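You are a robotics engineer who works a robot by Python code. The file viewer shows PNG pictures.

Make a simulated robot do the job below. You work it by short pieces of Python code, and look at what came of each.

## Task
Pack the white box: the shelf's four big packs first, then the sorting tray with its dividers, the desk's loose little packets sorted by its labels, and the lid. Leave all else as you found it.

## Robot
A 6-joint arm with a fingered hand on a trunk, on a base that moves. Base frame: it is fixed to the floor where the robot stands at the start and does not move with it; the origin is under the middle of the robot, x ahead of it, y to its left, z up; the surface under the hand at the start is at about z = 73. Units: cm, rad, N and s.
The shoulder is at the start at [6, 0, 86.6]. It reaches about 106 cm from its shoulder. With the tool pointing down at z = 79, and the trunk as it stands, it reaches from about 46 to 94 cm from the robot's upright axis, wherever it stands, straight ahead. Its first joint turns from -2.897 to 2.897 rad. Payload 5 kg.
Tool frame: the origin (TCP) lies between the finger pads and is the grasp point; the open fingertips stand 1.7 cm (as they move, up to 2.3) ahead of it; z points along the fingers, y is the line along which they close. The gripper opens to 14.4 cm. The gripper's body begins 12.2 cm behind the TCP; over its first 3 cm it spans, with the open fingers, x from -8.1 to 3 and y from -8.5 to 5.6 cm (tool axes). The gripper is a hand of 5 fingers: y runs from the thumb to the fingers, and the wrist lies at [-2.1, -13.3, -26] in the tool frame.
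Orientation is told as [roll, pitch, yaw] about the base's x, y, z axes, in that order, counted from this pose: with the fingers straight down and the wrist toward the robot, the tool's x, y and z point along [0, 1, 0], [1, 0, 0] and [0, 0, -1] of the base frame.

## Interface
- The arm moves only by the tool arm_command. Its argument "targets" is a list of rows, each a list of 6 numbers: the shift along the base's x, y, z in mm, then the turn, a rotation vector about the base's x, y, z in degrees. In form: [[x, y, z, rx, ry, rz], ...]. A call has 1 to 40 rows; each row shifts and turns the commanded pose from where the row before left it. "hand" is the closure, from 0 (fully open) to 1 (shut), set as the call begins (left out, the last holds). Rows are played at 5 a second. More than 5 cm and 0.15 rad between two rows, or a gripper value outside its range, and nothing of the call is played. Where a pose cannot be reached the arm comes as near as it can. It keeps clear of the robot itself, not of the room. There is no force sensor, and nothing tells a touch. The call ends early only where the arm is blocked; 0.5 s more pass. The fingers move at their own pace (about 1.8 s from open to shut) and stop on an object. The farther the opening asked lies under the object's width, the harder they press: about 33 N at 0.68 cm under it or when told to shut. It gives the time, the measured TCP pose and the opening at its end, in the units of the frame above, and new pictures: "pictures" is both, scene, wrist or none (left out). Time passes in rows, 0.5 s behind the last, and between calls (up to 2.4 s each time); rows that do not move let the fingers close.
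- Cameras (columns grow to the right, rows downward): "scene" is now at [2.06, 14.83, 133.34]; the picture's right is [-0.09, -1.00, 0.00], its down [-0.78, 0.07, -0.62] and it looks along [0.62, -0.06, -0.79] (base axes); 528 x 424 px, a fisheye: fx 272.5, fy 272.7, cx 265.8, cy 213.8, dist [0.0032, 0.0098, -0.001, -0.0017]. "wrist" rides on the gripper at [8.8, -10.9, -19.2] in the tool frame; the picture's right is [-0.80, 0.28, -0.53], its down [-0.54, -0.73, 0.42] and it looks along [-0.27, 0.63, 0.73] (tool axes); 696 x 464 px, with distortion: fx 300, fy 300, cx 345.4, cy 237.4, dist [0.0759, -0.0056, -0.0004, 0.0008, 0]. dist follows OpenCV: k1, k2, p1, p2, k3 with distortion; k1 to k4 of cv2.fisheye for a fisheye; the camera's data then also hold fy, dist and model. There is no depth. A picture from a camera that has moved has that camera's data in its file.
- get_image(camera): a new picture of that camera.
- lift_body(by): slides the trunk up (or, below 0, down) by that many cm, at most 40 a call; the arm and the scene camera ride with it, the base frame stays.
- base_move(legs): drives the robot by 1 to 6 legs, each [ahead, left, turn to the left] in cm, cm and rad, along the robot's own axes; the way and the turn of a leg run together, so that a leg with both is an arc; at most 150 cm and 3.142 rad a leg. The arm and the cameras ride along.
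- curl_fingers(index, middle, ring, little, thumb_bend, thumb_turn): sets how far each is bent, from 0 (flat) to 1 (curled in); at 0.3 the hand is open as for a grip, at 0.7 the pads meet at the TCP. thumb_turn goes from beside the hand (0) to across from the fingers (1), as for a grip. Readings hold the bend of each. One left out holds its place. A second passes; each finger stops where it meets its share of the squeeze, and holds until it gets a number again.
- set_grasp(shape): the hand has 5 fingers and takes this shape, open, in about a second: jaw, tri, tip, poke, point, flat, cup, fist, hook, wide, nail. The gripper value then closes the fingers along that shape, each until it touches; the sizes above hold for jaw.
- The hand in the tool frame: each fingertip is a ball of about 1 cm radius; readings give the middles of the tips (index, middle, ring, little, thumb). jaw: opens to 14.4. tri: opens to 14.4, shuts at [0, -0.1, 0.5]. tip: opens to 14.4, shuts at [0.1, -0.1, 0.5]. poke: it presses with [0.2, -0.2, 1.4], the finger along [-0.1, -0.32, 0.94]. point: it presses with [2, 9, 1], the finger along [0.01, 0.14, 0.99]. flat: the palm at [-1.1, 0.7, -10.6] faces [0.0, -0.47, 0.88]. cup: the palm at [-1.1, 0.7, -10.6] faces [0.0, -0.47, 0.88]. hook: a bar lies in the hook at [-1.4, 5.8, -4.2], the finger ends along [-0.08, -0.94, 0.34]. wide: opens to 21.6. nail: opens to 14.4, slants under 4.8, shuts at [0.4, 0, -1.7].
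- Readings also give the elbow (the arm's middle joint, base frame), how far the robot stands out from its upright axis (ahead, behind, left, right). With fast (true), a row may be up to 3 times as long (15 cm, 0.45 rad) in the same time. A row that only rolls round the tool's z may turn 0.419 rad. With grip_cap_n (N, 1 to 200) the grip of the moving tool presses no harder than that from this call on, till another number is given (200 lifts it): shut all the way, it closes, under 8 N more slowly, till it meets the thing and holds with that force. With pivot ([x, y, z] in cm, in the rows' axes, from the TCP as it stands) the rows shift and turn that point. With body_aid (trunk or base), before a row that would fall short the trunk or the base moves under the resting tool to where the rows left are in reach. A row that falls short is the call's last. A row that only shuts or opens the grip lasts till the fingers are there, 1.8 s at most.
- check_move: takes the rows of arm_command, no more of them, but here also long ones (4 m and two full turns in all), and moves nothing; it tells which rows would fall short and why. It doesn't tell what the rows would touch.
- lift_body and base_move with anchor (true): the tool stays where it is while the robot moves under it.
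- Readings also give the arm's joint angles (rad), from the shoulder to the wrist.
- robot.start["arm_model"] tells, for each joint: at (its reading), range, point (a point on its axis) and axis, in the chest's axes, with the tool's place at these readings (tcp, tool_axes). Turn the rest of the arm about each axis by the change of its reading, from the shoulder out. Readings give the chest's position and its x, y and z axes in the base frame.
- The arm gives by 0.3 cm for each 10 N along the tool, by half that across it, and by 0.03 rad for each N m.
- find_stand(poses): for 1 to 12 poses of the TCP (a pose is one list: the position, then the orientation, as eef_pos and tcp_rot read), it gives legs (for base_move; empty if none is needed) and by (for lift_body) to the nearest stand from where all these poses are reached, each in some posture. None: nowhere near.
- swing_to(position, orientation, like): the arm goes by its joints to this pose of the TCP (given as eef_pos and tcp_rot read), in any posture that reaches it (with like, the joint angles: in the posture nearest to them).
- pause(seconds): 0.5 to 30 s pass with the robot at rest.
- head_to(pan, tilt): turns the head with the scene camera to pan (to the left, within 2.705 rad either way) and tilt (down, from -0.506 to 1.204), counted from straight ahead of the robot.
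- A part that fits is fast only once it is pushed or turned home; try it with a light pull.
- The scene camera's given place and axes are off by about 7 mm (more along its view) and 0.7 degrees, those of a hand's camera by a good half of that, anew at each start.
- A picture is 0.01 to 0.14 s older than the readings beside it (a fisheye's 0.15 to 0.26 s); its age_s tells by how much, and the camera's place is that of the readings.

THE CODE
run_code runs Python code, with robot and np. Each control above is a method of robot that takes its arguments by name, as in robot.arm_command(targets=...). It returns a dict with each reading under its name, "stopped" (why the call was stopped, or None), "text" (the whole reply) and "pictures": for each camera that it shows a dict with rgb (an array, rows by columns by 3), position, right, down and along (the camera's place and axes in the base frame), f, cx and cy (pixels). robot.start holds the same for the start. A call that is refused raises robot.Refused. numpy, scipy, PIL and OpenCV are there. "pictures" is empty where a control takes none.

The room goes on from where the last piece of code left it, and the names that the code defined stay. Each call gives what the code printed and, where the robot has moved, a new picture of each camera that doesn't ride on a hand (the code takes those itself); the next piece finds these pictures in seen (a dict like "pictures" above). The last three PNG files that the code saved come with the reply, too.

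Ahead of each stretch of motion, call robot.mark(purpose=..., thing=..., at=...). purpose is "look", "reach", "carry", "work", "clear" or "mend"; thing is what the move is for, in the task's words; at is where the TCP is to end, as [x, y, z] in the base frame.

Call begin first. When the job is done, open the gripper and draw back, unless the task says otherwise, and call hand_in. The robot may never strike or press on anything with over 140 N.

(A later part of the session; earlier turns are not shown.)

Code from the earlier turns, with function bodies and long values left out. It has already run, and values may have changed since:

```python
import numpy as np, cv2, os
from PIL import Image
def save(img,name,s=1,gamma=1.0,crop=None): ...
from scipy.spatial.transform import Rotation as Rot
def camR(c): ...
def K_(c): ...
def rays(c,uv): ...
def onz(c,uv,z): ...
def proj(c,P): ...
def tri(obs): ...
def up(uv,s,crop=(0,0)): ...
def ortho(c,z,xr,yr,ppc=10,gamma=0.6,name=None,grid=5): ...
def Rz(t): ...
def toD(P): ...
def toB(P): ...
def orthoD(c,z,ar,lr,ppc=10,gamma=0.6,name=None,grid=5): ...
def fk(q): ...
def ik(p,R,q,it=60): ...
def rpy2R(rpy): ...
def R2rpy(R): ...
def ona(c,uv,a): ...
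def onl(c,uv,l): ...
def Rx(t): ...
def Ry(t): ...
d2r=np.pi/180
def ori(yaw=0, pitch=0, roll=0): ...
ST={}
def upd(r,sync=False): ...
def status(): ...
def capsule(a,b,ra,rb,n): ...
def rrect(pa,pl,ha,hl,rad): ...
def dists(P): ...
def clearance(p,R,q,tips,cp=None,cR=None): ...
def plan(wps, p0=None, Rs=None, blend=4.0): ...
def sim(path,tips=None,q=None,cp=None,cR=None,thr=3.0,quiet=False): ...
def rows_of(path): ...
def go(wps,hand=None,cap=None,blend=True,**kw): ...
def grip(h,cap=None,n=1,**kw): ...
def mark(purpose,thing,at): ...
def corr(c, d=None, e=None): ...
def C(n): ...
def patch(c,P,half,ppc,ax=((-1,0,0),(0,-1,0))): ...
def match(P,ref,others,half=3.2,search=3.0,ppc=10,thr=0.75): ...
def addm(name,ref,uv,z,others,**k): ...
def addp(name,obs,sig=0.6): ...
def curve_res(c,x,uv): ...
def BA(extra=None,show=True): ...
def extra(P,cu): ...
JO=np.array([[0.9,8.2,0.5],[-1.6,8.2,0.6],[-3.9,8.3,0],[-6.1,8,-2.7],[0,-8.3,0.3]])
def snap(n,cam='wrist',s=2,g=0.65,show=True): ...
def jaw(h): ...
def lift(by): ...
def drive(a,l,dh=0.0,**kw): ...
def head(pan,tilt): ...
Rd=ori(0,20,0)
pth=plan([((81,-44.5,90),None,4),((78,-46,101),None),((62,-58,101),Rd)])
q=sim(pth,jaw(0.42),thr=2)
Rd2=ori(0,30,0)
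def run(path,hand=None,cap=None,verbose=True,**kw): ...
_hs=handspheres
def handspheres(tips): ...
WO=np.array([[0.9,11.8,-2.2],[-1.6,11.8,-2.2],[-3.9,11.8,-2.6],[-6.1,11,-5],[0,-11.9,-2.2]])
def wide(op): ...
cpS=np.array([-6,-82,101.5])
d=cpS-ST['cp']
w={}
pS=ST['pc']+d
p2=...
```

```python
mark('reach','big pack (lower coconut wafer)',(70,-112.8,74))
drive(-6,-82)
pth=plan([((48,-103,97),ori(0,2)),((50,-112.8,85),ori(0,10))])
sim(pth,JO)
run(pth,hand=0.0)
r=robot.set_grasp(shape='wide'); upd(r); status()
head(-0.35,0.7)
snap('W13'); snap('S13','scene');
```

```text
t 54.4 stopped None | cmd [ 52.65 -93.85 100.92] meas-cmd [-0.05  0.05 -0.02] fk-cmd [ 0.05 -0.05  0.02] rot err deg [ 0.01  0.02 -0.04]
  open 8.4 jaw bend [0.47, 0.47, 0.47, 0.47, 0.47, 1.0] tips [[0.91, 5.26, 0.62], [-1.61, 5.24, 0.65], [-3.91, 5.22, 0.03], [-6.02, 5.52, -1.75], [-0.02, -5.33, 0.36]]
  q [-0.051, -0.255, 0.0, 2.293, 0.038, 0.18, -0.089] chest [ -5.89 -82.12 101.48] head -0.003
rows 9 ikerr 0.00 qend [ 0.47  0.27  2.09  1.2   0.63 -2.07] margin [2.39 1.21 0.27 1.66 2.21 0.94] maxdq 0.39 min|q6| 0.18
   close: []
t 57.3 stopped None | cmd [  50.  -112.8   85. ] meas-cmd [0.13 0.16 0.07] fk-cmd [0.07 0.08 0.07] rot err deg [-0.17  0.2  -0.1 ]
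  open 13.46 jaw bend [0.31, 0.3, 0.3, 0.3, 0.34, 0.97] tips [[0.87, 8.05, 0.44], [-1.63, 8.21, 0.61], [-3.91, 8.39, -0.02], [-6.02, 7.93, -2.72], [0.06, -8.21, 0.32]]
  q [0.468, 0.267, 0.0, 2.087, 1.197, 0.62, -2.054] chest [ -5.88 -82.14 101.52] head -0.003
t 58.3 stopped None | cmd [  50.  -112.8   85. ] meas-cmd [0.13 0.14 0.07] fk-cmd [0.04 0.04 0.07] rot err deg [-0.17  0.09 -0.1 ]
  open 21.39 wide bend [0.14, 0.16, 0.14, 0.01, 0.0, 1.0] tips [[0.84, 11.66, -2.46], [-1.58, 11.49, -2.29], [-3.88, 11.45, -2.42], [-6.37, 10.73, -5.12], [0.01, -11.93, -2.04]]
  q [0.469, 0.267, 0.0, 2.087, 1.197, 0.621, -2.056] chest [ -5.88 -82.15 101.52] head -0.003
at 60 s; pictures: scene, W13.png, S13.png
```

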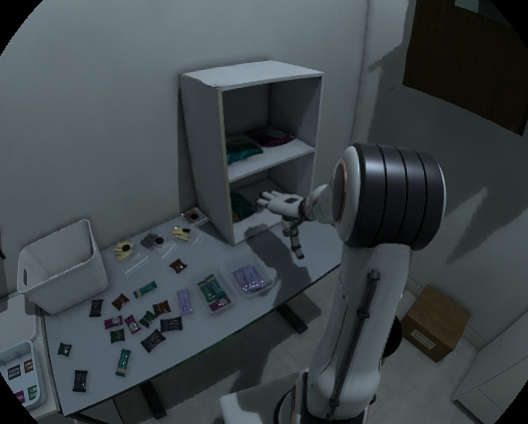

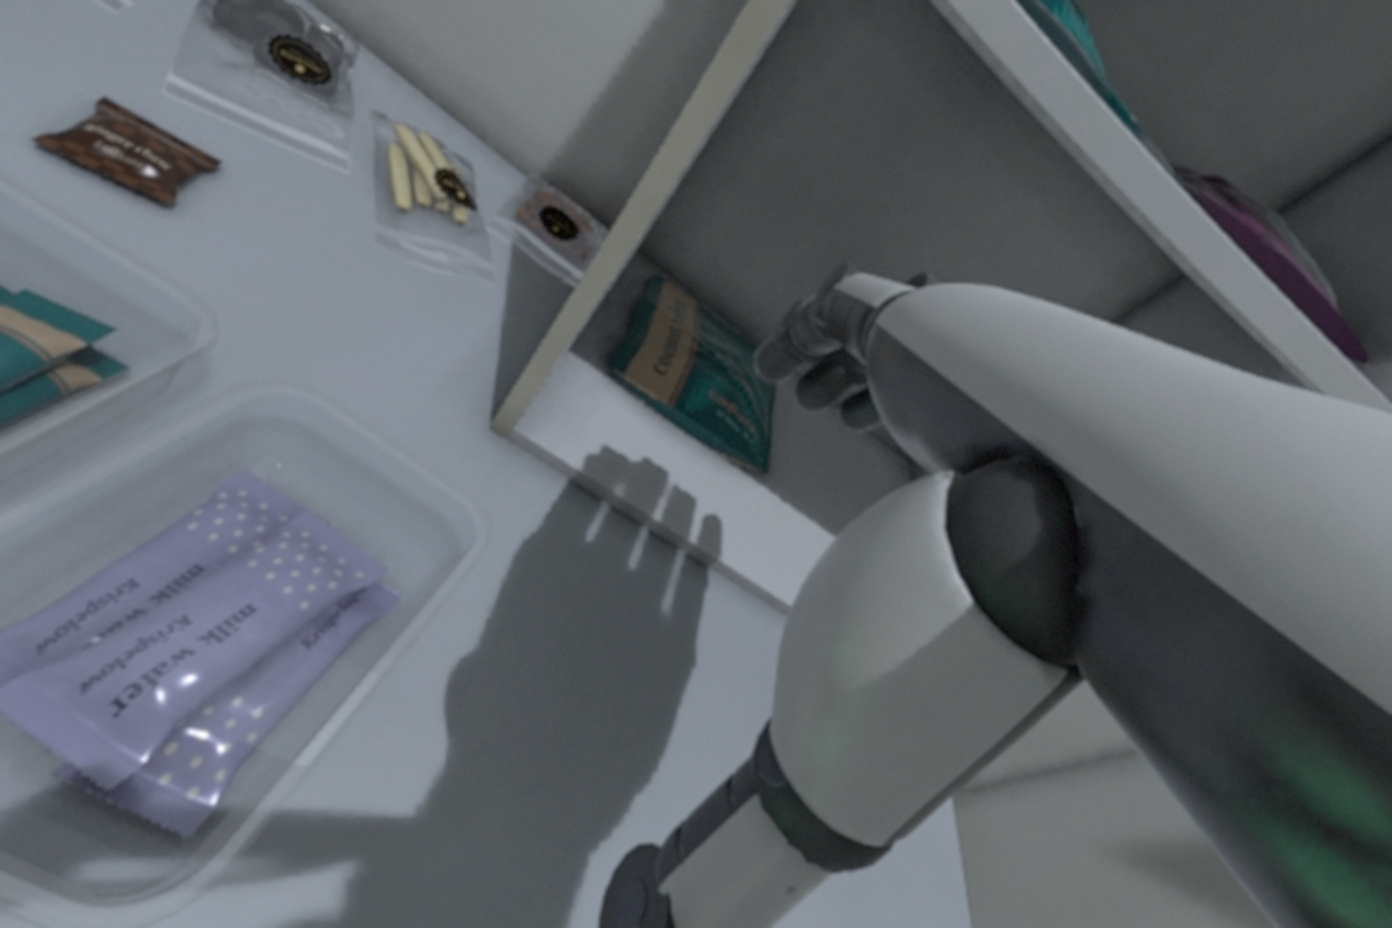

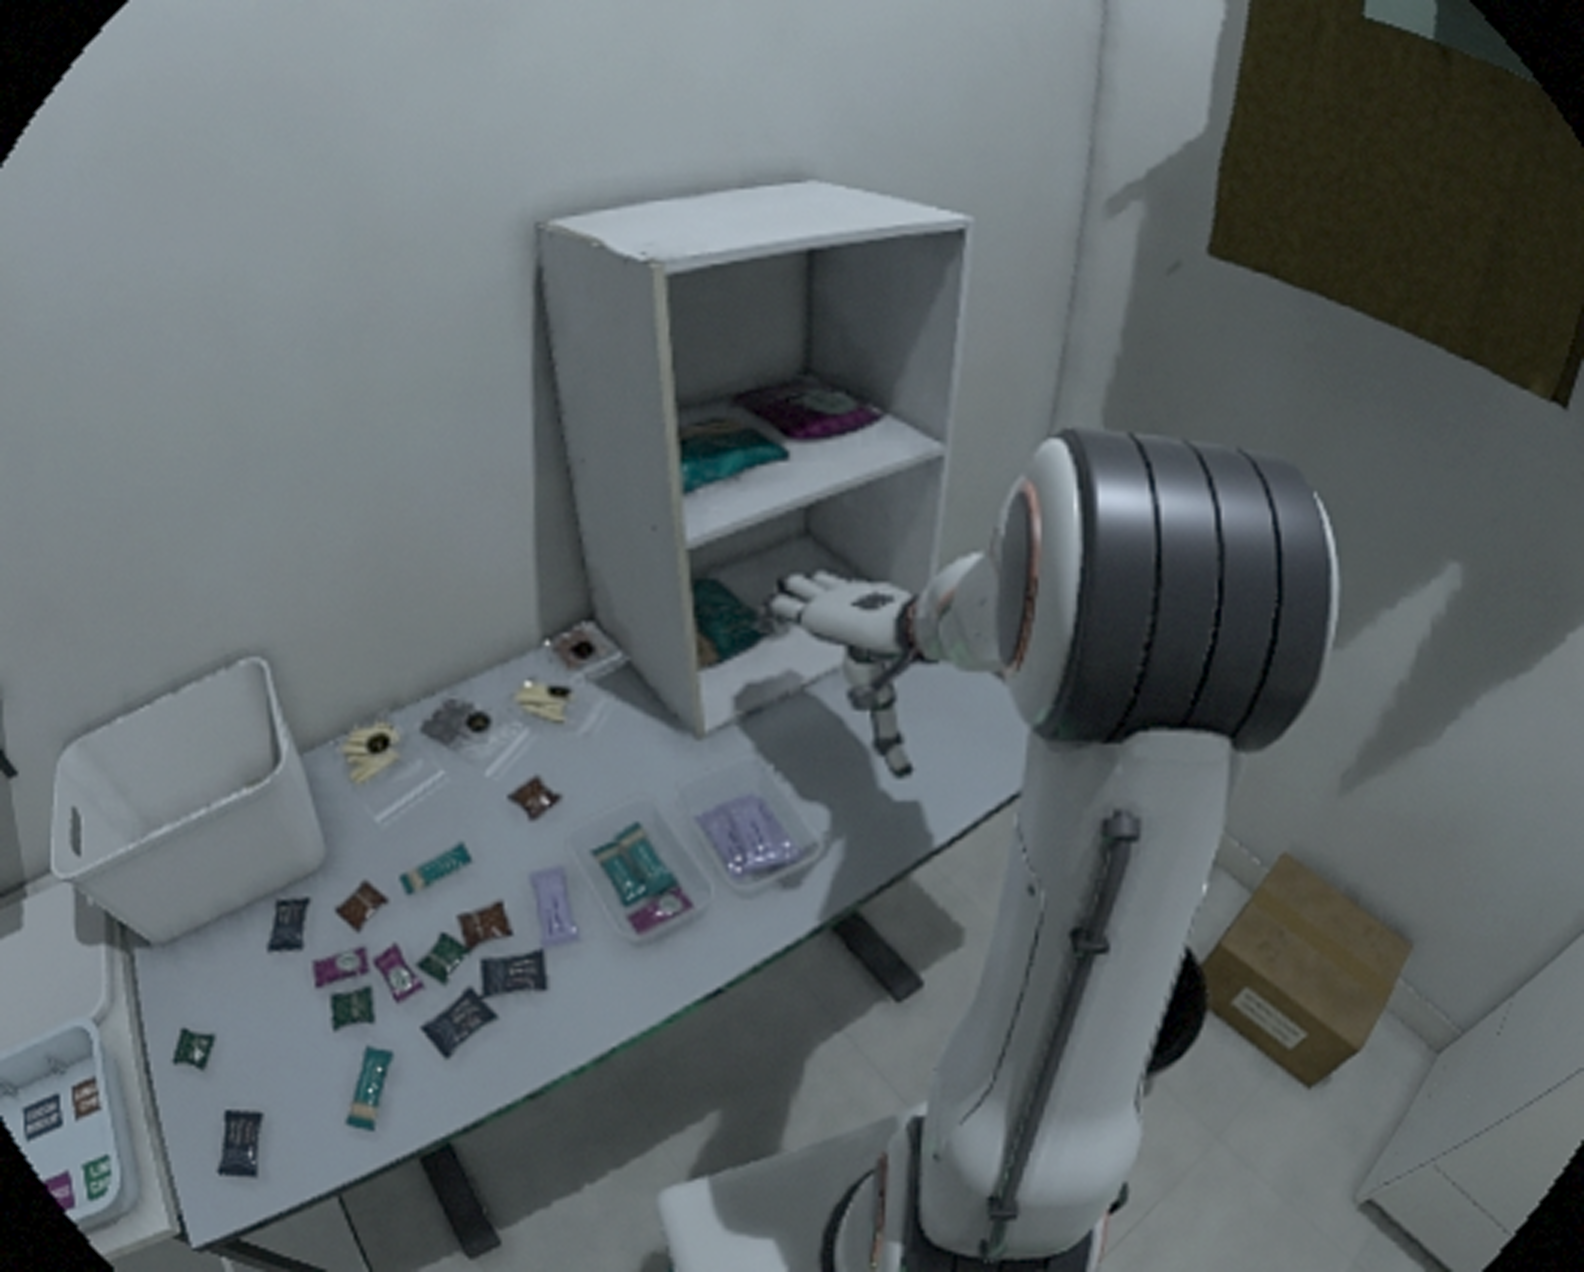

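```python
WO=np.array(ST['tips'])
def T(**o):
    P,e=tri([(C(n),uv) for n,uv in o.items()]); return P,np.abs(np.array(e)).max()
print('FR',T(W5=up((548,277),2),W7=up((360,752),2),W13=up((768,470),2)))
print('C',T(W5=up((398,172),2),W13=up((663,370),2)))
print('FL',T(W5=up((330,170),2),W13=up((610,362),2)))
print('shFL',T(W5=up((212,262),2),W13=up((514,428),2)))
def sweep(P,views,half=1.8,zs=np.arange(-2.5,2.6,0.2),ppc=12):
    out=[]
    for dz in zs:
        ps=[cv2.GaussianBlur(np.sqrt(patch(C(n),np.array(P)+[0,0,dz],half,ppc)[0].clip(0)),(0,0),1.5) for n in views]
        ps=[(p-p.mean((0,1))).ravel() for p in ps]; ps=[p/np.linalg.norm(p) for p in ps]
        out.append(np.mean([ps[i]@ps[j] for i in range(len(ps)) for j in range(i)]))
    i=np.argmax(out); return round(P[2]+zs[i],2),round(float(out[i]),2)
for a,l in [(76,-110),(80,-111),(84,-111),(76,-117),(77,-119),(80,-117),(83,-115)]: print(a,l,sweep((a,l,76.5),['W5','W13']),sweep((a,l,76.5),['W5','W7']))
im=np.hstack([ortho(C(n),76.3,(66,94),(-126,-102),18,gamma=0.5,grid=2) for n in ['W5','W7','W13']]); Image.fromarray(im).save('a.png')
im=np.hstack([ortho(C(n),104.8,(60,96),(-144,-102),15,gamma=0.5,grid=2) for n in ['S5','S13']]); Image.fromarray(im).save('b.png')
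```

```text
FR (array([  73.74, -122.06,   75.43]), np.float64(1.2))
C (array([  75.53, -110.43,   76.37]), np.float64(0.5))
FL (array([  73.89, -106.78,   75.25]), np.float64(0.2))
shFL (array([  63.76, -103.82,   74.13]), np.float64(0.7))
code25:13: RuntimeWarning: invalid value encountered in divide
  ps=[(p-p.mean((0,1))).ravel() for p in ps]; ps=[p/np.linalg.norm(p) for p in ps]
76 -110 (np.float64(76.2), 0.89) (np.float64(74.0), nan)
80 -111 (np.float64(76.6), 0.95) (np.float64(74.0), nan)
84 -111 (np.float64(76.0), 0.87) (np.float64(74.0), nan)
76 -117 (np.float64(76.4), 0.91) (np.float64(74.8), 0.22)
77 -119 (np.float64(76.2), 0.8) (np.float64(76.2), 0.69)
80 -117 (np.float64(76.6), 0.76) (np.float64(74.6), 0.13)
83 -115 (np.float64(76.4), 0.74) (np.float64(74.0), nan)
at 60 s; pictures: a.png, b.png
```

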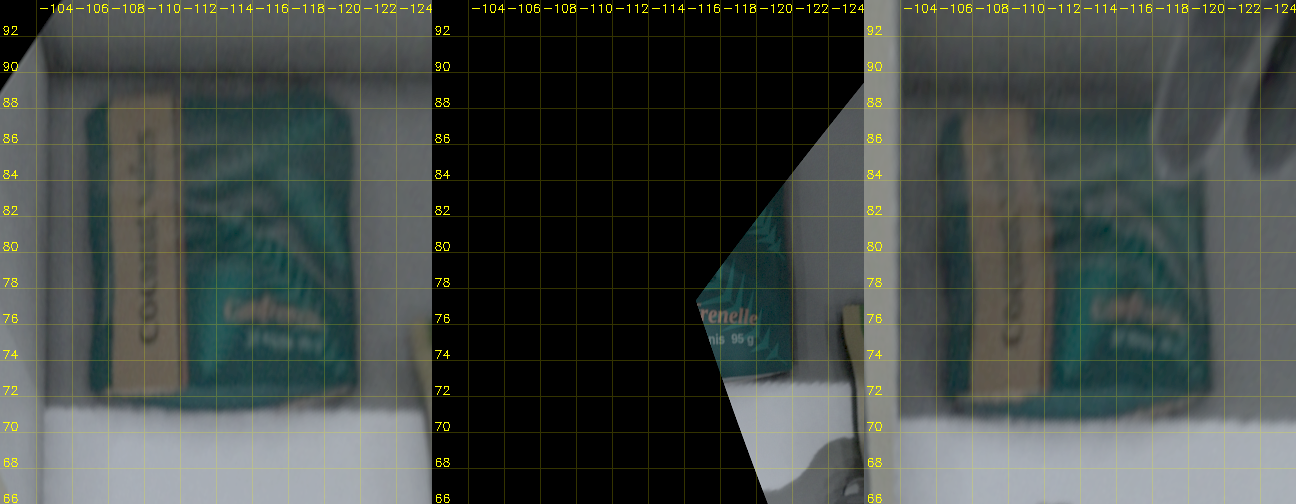

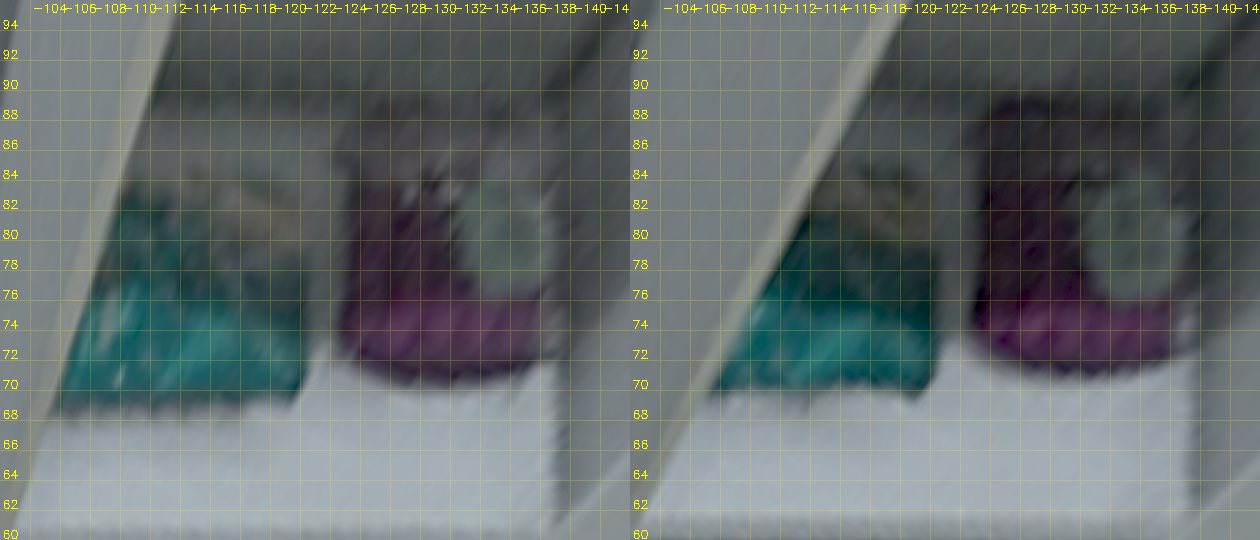

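```python
pth=plan([((58,-112.9,77.5),ori(0,11),4),((71.3,-112.9,75.4),ori(0,11),4),((71.6,-112.9,73.45),ori(0,4.6),2)])
sim(pth)
print(pth[-1][0]+WO@pth[-1][1].T)
run(pth)
snap('W14');
```

```text
rows 10 ikerr 0.00 qend [ 0.22  0.89  1.36  0.85  0.46 -1.44] margin [2.39 1.17 0.48 1.39 2.24 0.78] maxdq 0.21 min|q6| 0.45
   close: [((0.7, 9), ('desk', 'tip4')), ((1.4, 9), ('shelfB', 'tip1')), ((1.6, 9), ('shelfB', 'tip0')), ((1.8, 9), ('shelfL', 'cam')), ((1.9, 9), ('desk', 'th')), ((1.9, 9), ('shelfM', 'wrist')), ((2.0, 9), ('shelfB', 'tip2')), ((2.1, 9), ('shelfM', 'fore')), ((2.5, 9), ('shelfL', 'stalk')), ((2.7, 9), ('desk', 'tip1'))]
[[  83.1  -112.01   76.93]
 [  83.22 -114.54   76.79]
 [  83.24 -116.82   77.36]
 [  82.43 -119.41   80.01]
 [  59.49 -112.85   74.76]]
t 62.6 stopped None | cmd [  71.6  -112.9    73.45] meas-cmd [ 0.03 -0.02  0.01] fk-cmd [ 0.12  0.04 -0.03] rot err deg [-0.06 -0.27 -0.02]
  open 21.55 wide bend [0.14, 0.15, 0.12, 0.0, 0.0, 1.0] tips [[0.89, 11.74, -2.55], [-1.54, 11.84, -2.35], [-3.92, 11.92, -2.96], [-6.51, 11.32, -5.67], [0.05, -11.97, -2.28]]
  q [0.216, 0.883, 0.0, 1.363, 0.867, 0.461, -1.456] chest [ -5.74 -82.14 101.43] head -0.003
at 63 s; pictures: scene, W14.png
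```

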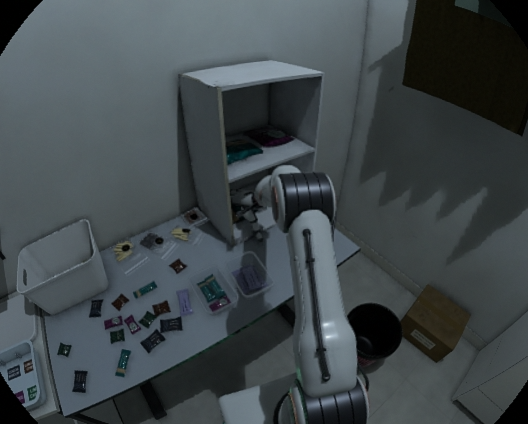

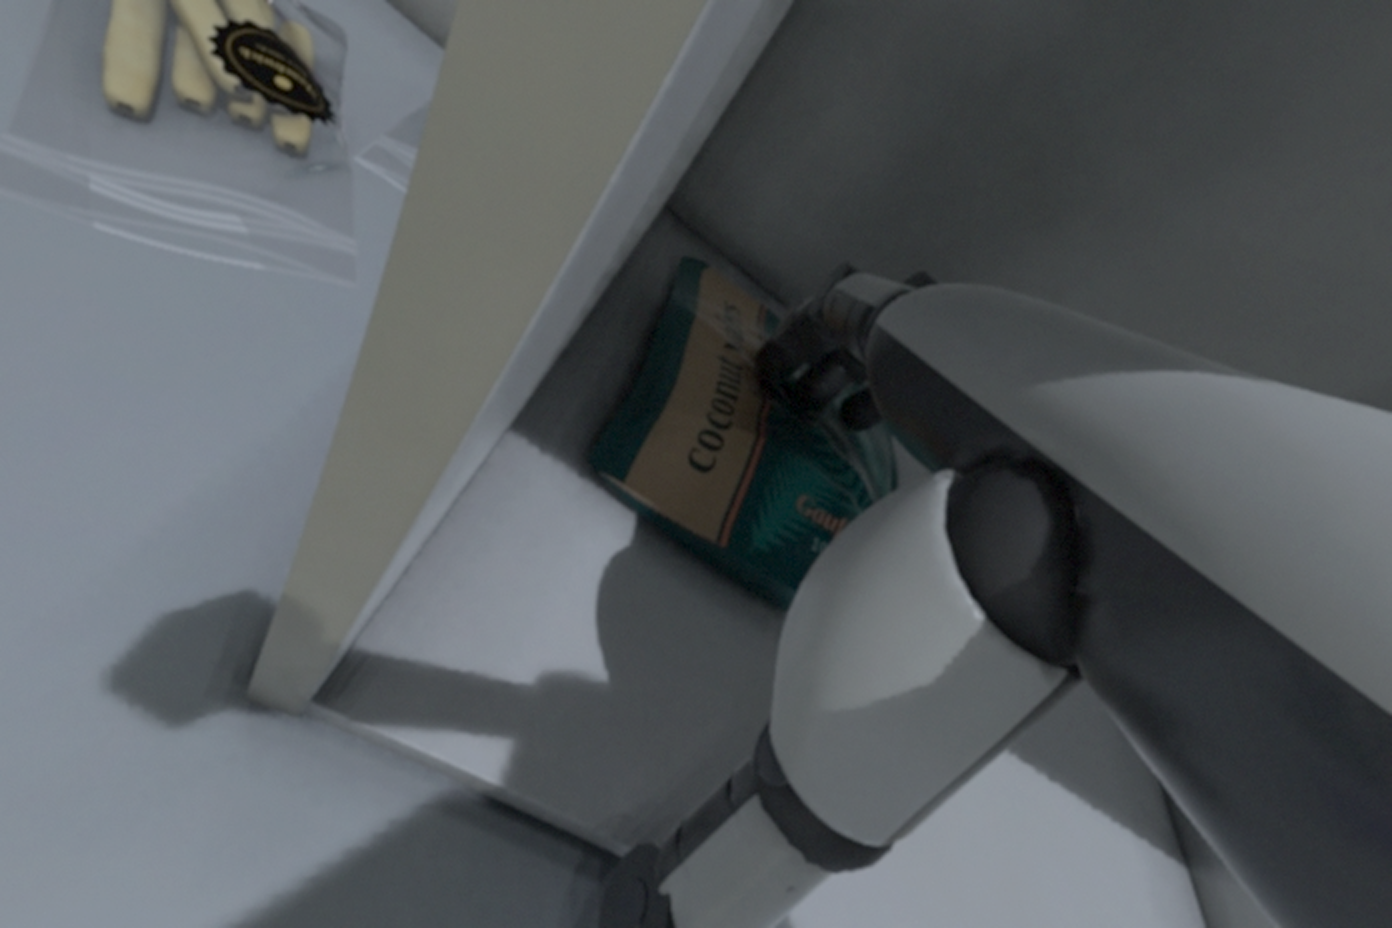

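```python
mark('work','big pack (lower coconut wafer)',(55.5,-114,73.25))
pth=plan([((70.8,-112.9,73.25),ori(0,3.7),1.5),((55.5,-114,73.25),None,2.2)])
sim(pth,thr=1.5)
run(pth)
snap('W15');
```

```text
rows 10 ikerr 0.00 qend [ 0.38  0.61  1.87  1.29  0.49 -2.06] margin [2.48 1.18 0.7  1.58 2.37 0.94] maxdq 0.09 min|q6| 0.45
   close: [((0.7, 9), ('desk', 'tip4')), ((1.0, 2), ('shelfB', 'tip1')), ((1.2, 2), ('shelfB', 'tip0'))]
t 65.1 stopped None | cmd [  55.5  -114.     73.25] meas-cmd [-0.12  0.07  0.15] fk-cmd [ 0.08 -0.04  0.03] rot err deg [-0.06 -0.25  0.04]
  open 21.55 wide bend [0.14, 0.15, 0.12, 0.0, 0.0, 1.0] tips [[0.78, 11.7, -2.5], [-1.54, 11.84, -2.35], [-3.92, 11.92, -2.96], [-6.51, 11.32, -5.67], [0.05, -11.97, -2.28]]
  q [0.384, 0.609, 0.0, 1.868, 1.299, 0.494, -2.079] chest [ -5.78 -82.14 101.43] head -0.003
at 65 s; pictures: scene, W15.png
```

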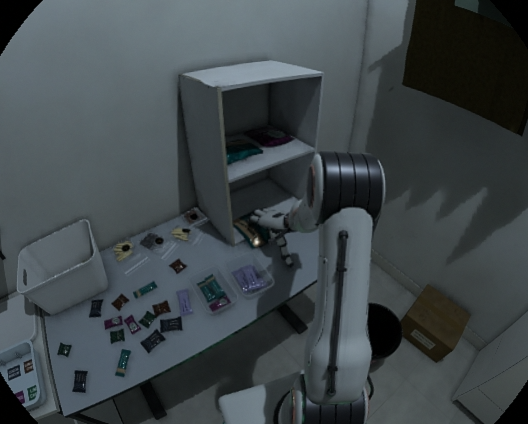

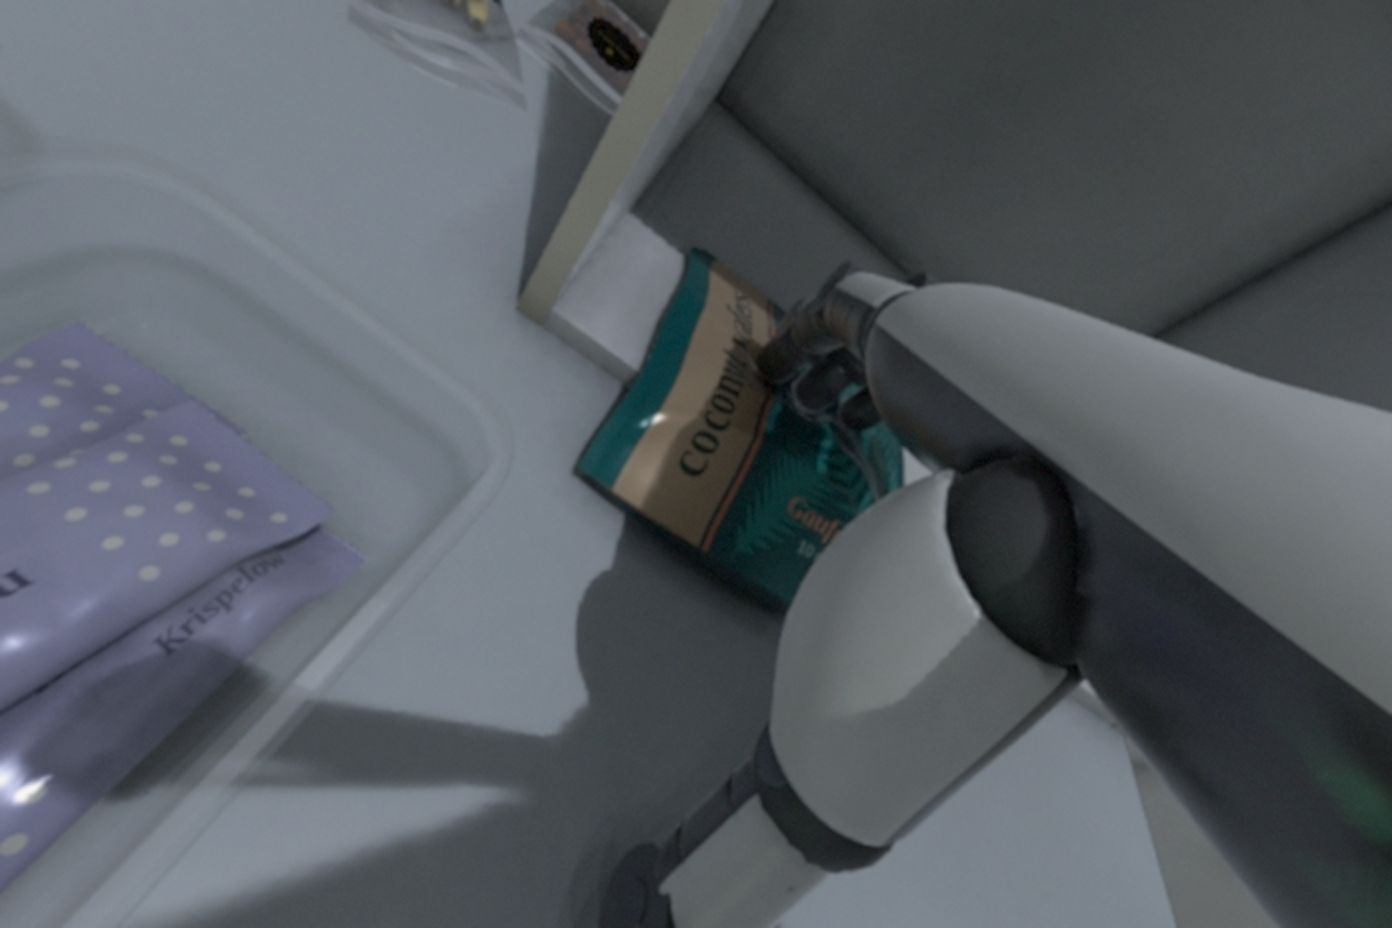

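```python
mark('reach','big pack (lower coconut wafer)',(66,-114.3,75))
pth=plan([((56,-114.1,75.6),ori(0,10),3),((65.8,-114.3,75.6),ori(0,10),3.5),((66,-114.3,74.7),ori(0,2.5),2)])
sim(pth,wide(19.8),thr=2)
run(pth,hand=0.08,cap=15)
print(ST['pc']+ST['tips']@ST['Rc'].T)
snap('W16');
```

```text
rows 8 ikerr 0.00 qend [ 0.27  0.77  1.51  0.85  0.49 -1.51] margin [2.47 1.29 0.68 1.4  2.32 0.77] maxdq 0.22 min|q6| 0.48
   close: [((0.4, 0), ('desk', 'tip4')), ((1.2, 0), ('shelfB', 'tip1')), ((1.3, 0), ('shelfB', 'tip0')), ((1.7, 0), ('desk', 'th')), ((1.8, 0), ('shelfB', 'tip2'))]
t 67.1 stopped None | cmd [  66.  -114.3   74.7] meas-cmd [-0.06 -0.03 -0.01] fk-cmd [ 0.05 -0.03 -0.09] rot err deg [ 0.06  0.09 -0.07]
  open 19.83 wide bend [0.19, 0.19, 0.17, 0.04, 0.0, 1.0] tips [[0.84, 10.85, -1.56], [-1.59, 10.97, -1.47], [-3.89, 11.01, -2.04], [-6.3, 10.62, -4.84], [-0.03, -11.0, -1.7]]
  q [0.274, 0.773, 0.0, 1.513, 0.855, 0.487, -1.51] chest [ -5.75 -82.14 101.43] head -0.003
[[  76.77 -113.46   76.73]
 [  76.9  -115.89   76.65]
 [  76.91 -118.19   77.22]
 [  76.4  -120.6    80.  ]
 [  54.94 -114.33   75.92]]
at 67 s; pictures: scene, W16.png
```

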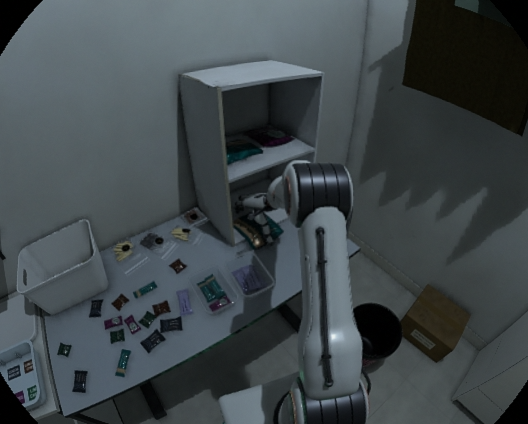

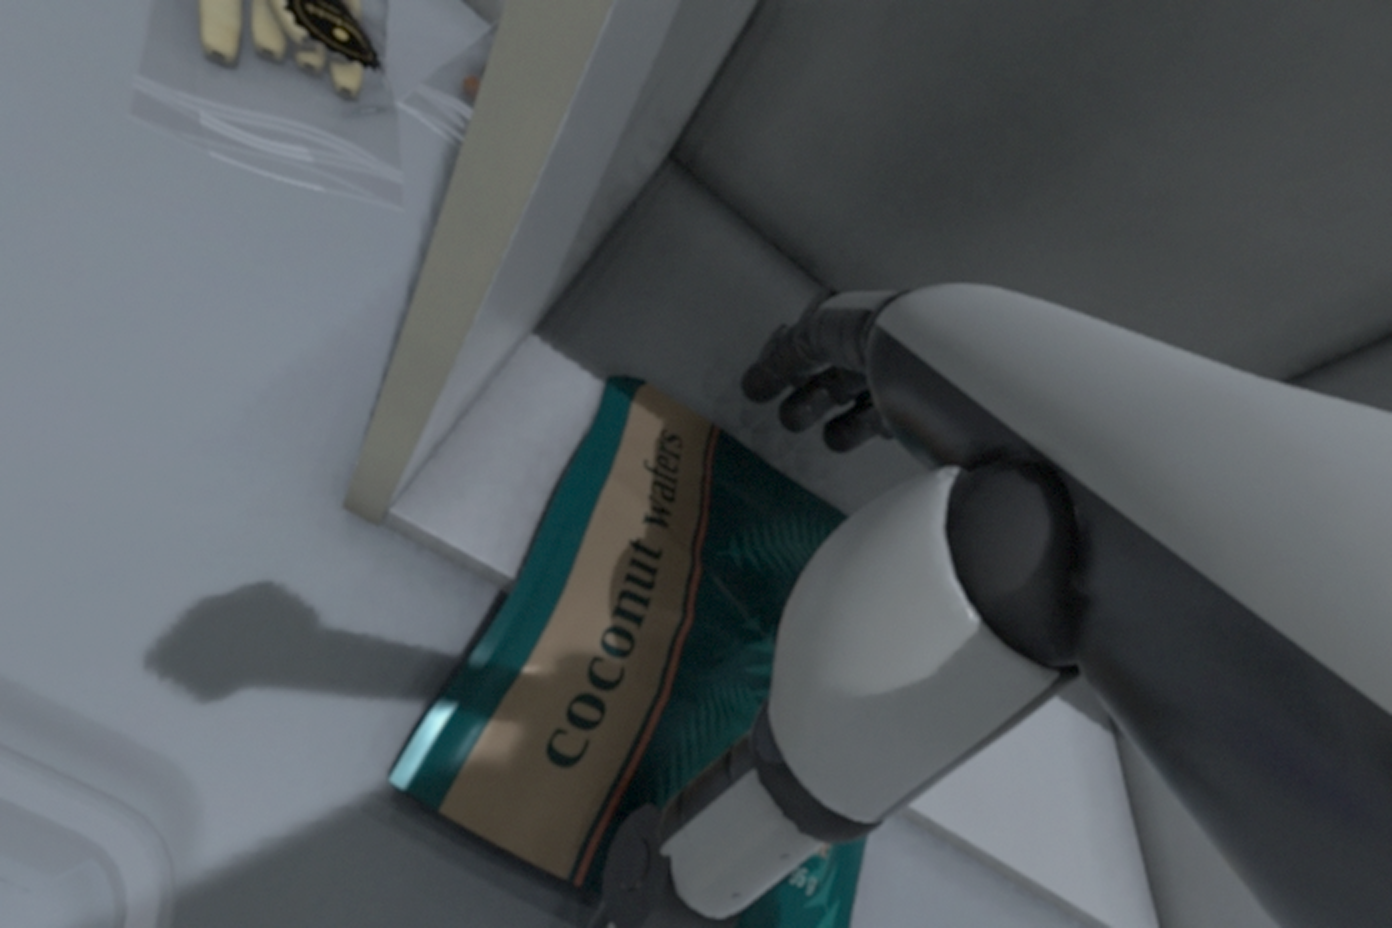

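```python
im=np.hstack([ortho(C(n),75.3,(50,82),(-128,-102),20,gamma=0.5,grid=2) for n in ['W15','W16']]); Image.fromarray(im).save('a.png')
print('FL',T(W15=up((577,470),2),W16=up((392,785),2)),'BL',T(W15=up((690,251),2),W16=up((607,378),2)),'stripe front',T(W15=up((706,550),2),W16=up((580,884),2)))
```

```text
FL (array([  57.39, -107.89,   73.94]), np.float64(2.2)) BL (array([  73.78, -107.49,   74.35]), np.float64(0.2)) stripe front (array([  56.91, -113.42,   74.67]), np.float64(1.9))
at 67 s; pictures: a.png
```

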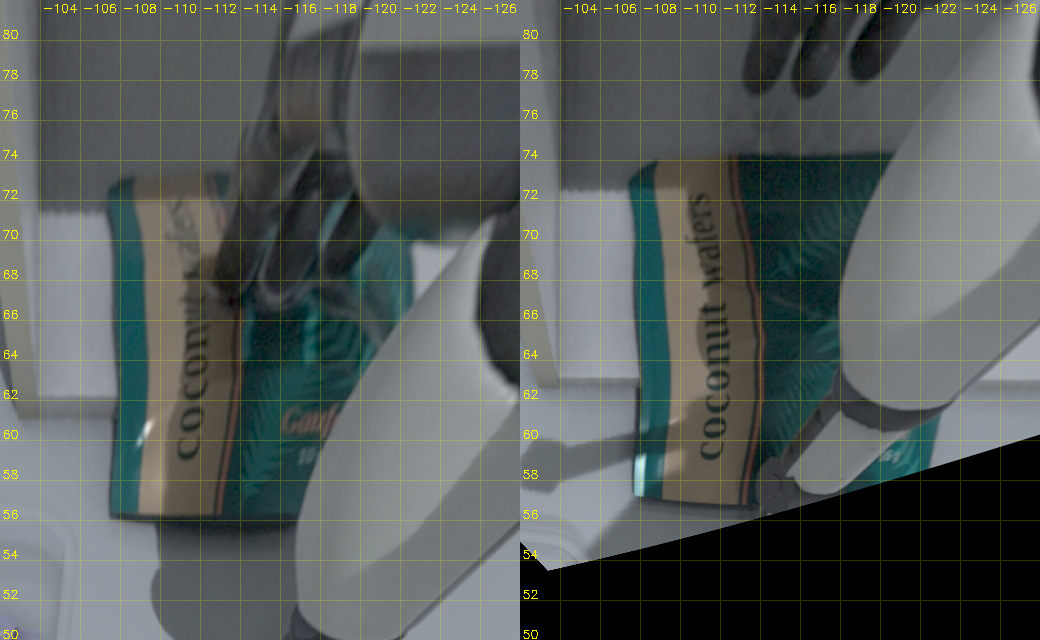

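```python
run([(np.array([65.5,-114.3,74.55]),ori(0,3.5))],hand=0.22,cap=7)
run([(np.array([65.5,-114.3,75.5]),ori(0,3.5)),(np.array([65.5,-114.3,75.55]),ori(0,3.5))],hand=0.45,cap=7)
print(ST['pc']+ST['tips']@ST['Rc'].T)
snap('W17');
```

```text
t 68.0 stopped None | cmd [  65.5  -114.3    74.55] meas-cmd [-0.1   0.07 -0.11] fk-cmd [-0.06 -0.03 -0.16] rot err deg [ 0.    0.23 -0.13]
  open 17.7 wide bend [0.26, 0.25, 0.24, 0.19, 0.02, 1.0] tips [[0.79, 9.47, -0.41], [-1.62, 9.6, -0.34], [-3.89, 9.53, -0.69], [-6.1, 9.25, -3.47], [-0.06, -9.59, -0.43]]
  q [0.283, 0.763, 0.0, 1.543, 0.925, 0.482, -1.583] chest [ -5.75 -82.14 101.43] head -0.003
t 69.0 stopped None | cmd [  65.5  -114.3    75.55] meas-cmd [-0.03 -0.04 -0.02] fk-cmd [ 0.08  0.06 -0.08] rot err deg [ 0.06  0.06 -0.12]
  open 14.01 wide bend [0.34, 0.31, 0.35, 0.37, 0.27, 0.97] tips [[0.8, 7.49, 0.66], [-1.67, 7.97, 0.54], [-3.86, 7.4, 0.0], [-6.0, 7.15, -2.25], [0.04, -8.63, 0.18]]
  q [0.281, 0.745, 0.0, 1.545, 0.901, 0.489, -1.559] chest [ -5.75 -82.14 101.43] head -0.003
[[  73.02 -113.5    75.35]
 [  73.49 -115.97   75.5 ]
 [  72.89 -118.16   76.  ]
 [  72.5  -120.3    78.23]
 [  56.9  -114.26   74.84]]
at 69 s; pictures: scene, W17.png
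```

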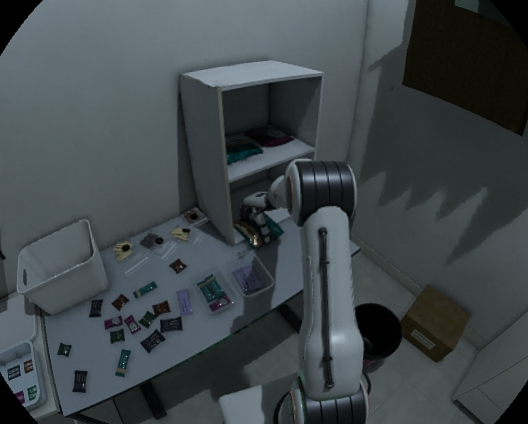

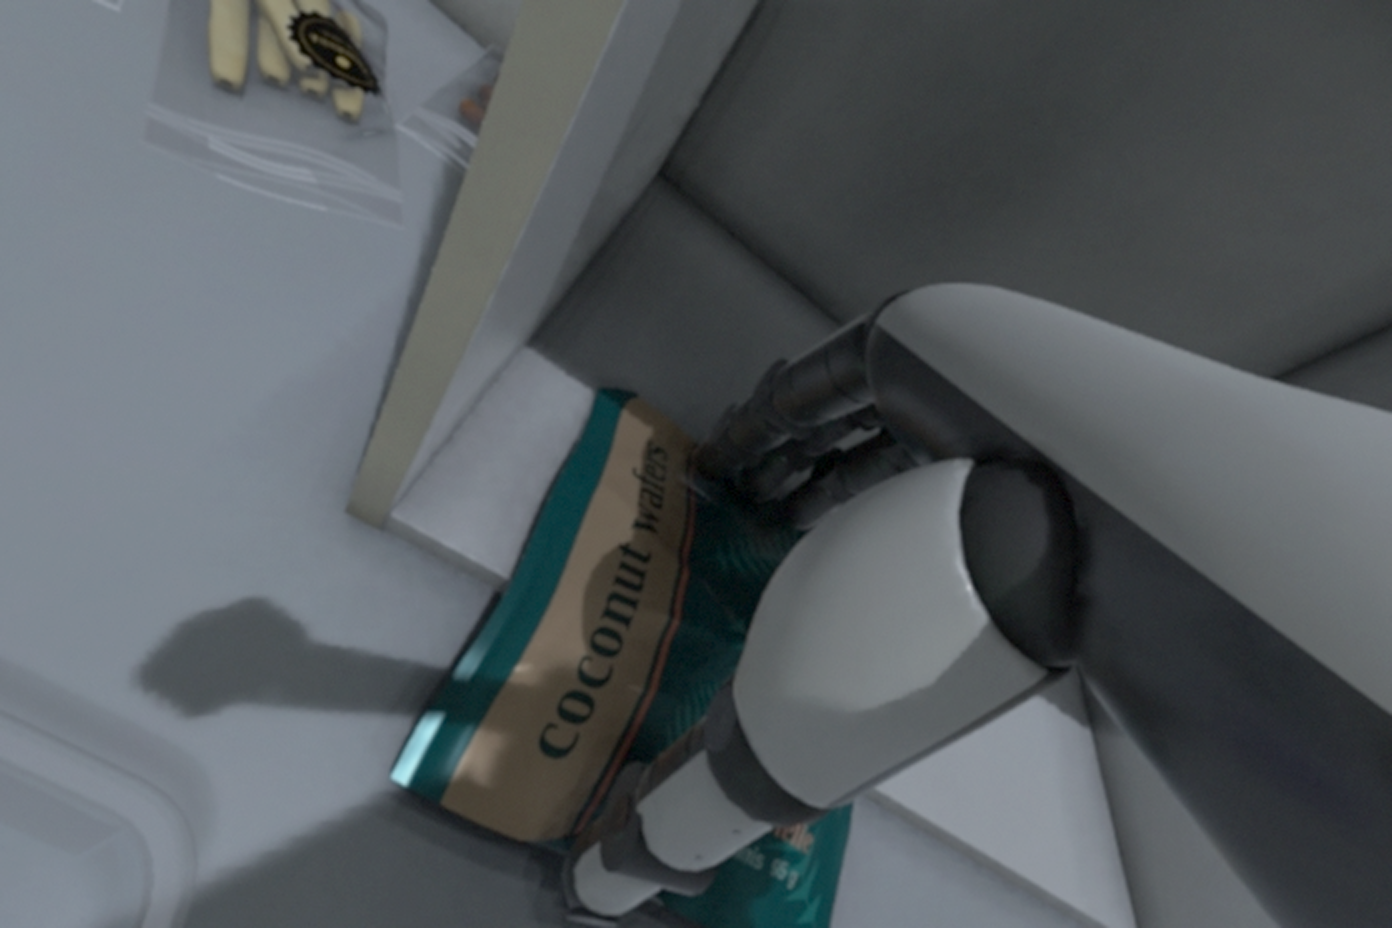

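```python
mark('carry','big pack (lower coconut wafer)',(81.3,-37,78))
pth=plan([((64.5,-114.5,78),None,1.2),((56,-116,81),ori(0,0),3)])
sim(pth,thr=2)
run(pth,hand=0.45,cap=12)
snap('W18'); snap('S18','scene');
```

```text
rows 8 ikerr 0.00 qend [ 0.39  0.51  1.75  0.73  0.59 -1.53] margin [2.48 1.31 0.81 1.96 2.27 1.44] maxdq 0.05 min|q6| 0.49
   close: [((0.3, 0), ('shelfB', 'tip0')), ((0.4, 0), ('shelfB', 'tip1')), ((0.9, 0), ('shelfB', 'tip2')), ((1.0, 0), ('desk', 'tip4')), ((1.5, 0), ('desk', 'tip0')), ((1.7, 0), ('desk', 'tip1')), ((1.7, 0), ('shelfB', 'f0')), ((1.8, 0), ('shelfB', 'f1'))]
t 71.5 stopped None | cmd [  56. -116.   81.] meas-cmd [-0.01 -0.04 -0.03] fk-cmd [ 0.07 -0.02 -0.11] rot err deg [ 0.17 -0.17 -0.24]
  open 11.9 wide bend [0.37, 0.37, 0.37, 0.4, 0.37, 0.98] tips [[0.84, 6.93, 0.56], [-1.52, 6.89, 0.61], [-3.93, 7.02, 0.03], [-5.97, 6.63, -1.95], [0.0, -7.07, 0.43]]
  q [0.387, 0.515, 0.0, 1.754, 0.738, 0.588, -1.538] chest [ -5.78 -82.14 101.42] head -0.003
at 72 s; pictures: scene, W18.png, S18.png
```

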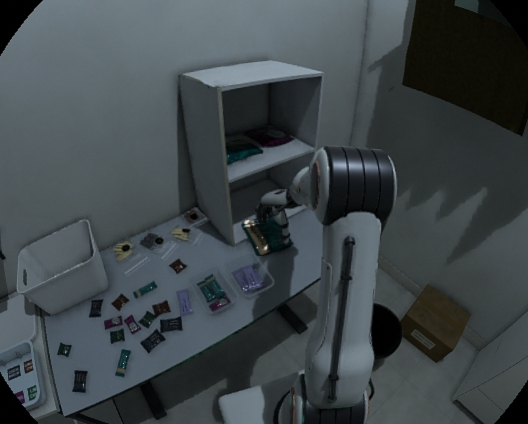

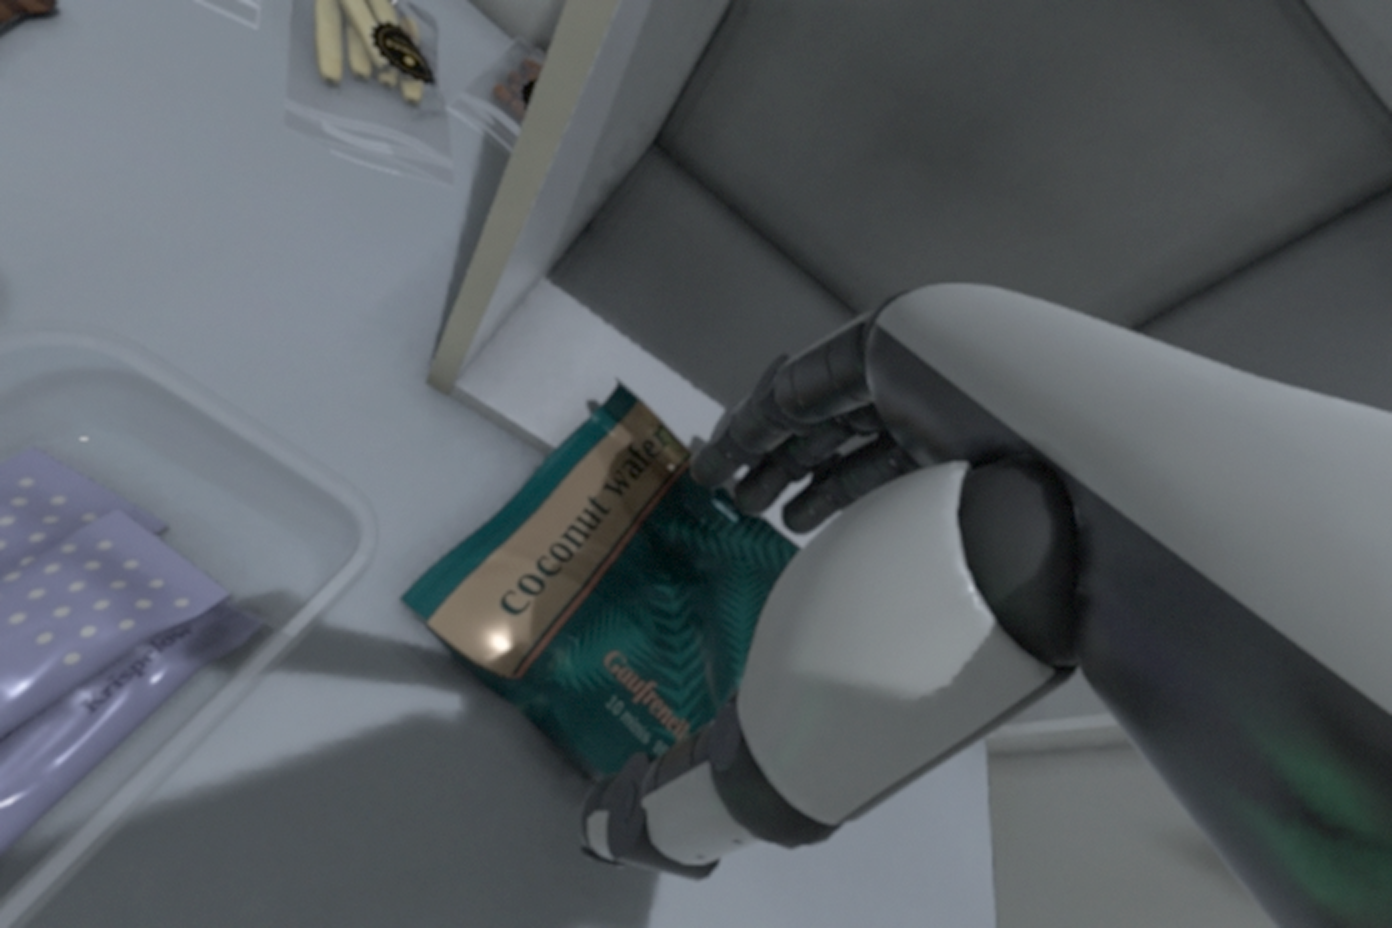

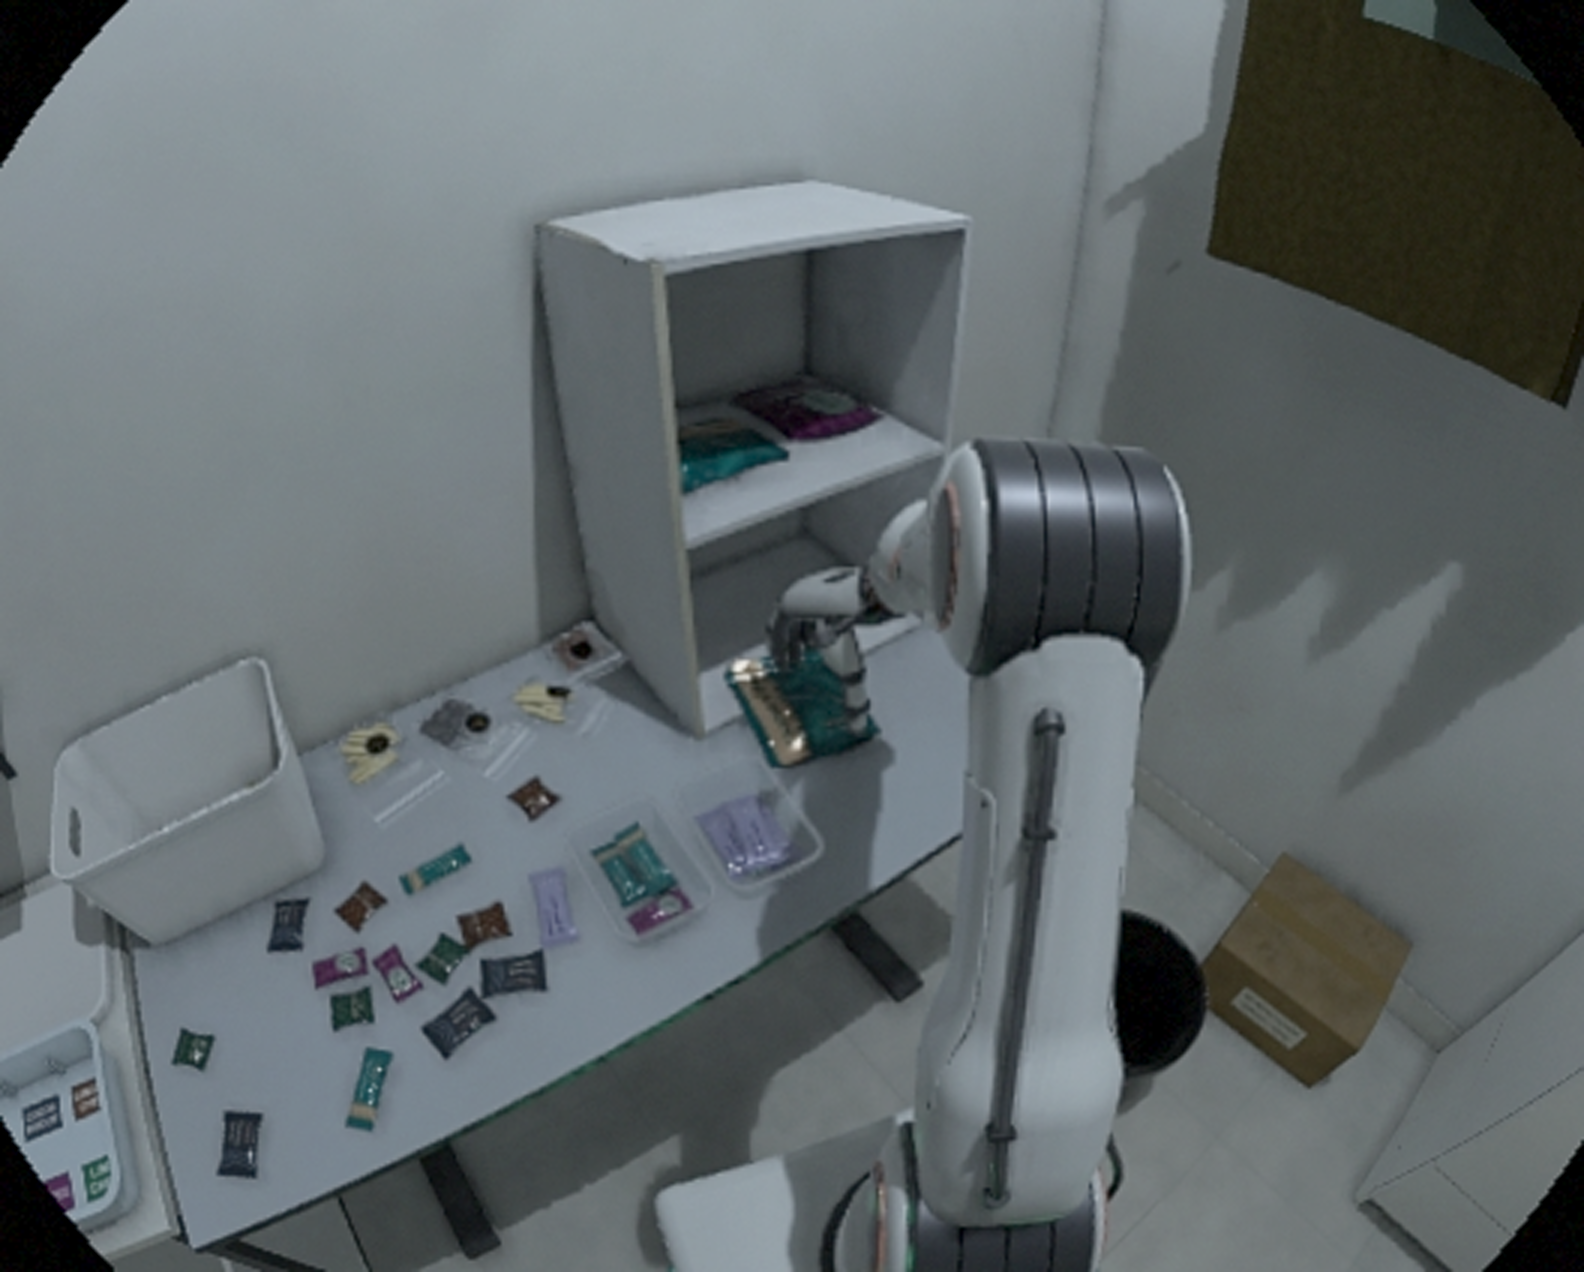

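```python
im=np.hstack([ortho(C(n),74.8,(42,76),(-132,-102),20,gamma=0.5,grid=2) for n in ['W18','S18']]); Image.fromarray(im).save('a.png')
print('FL',T(W18=up((402,599),2),S18=up((777,765),3)),'BL',T(W18=up((618,384),2),S18=up((727,664),3)))
```

```text
FL (array([  53.12, -107.4 ,   75.43]), np.float64(1.5)) BL (array([  66.6 , -110.  ,   79.13]), np.float64(10.1))
at 72 s; pictures: a.png
```

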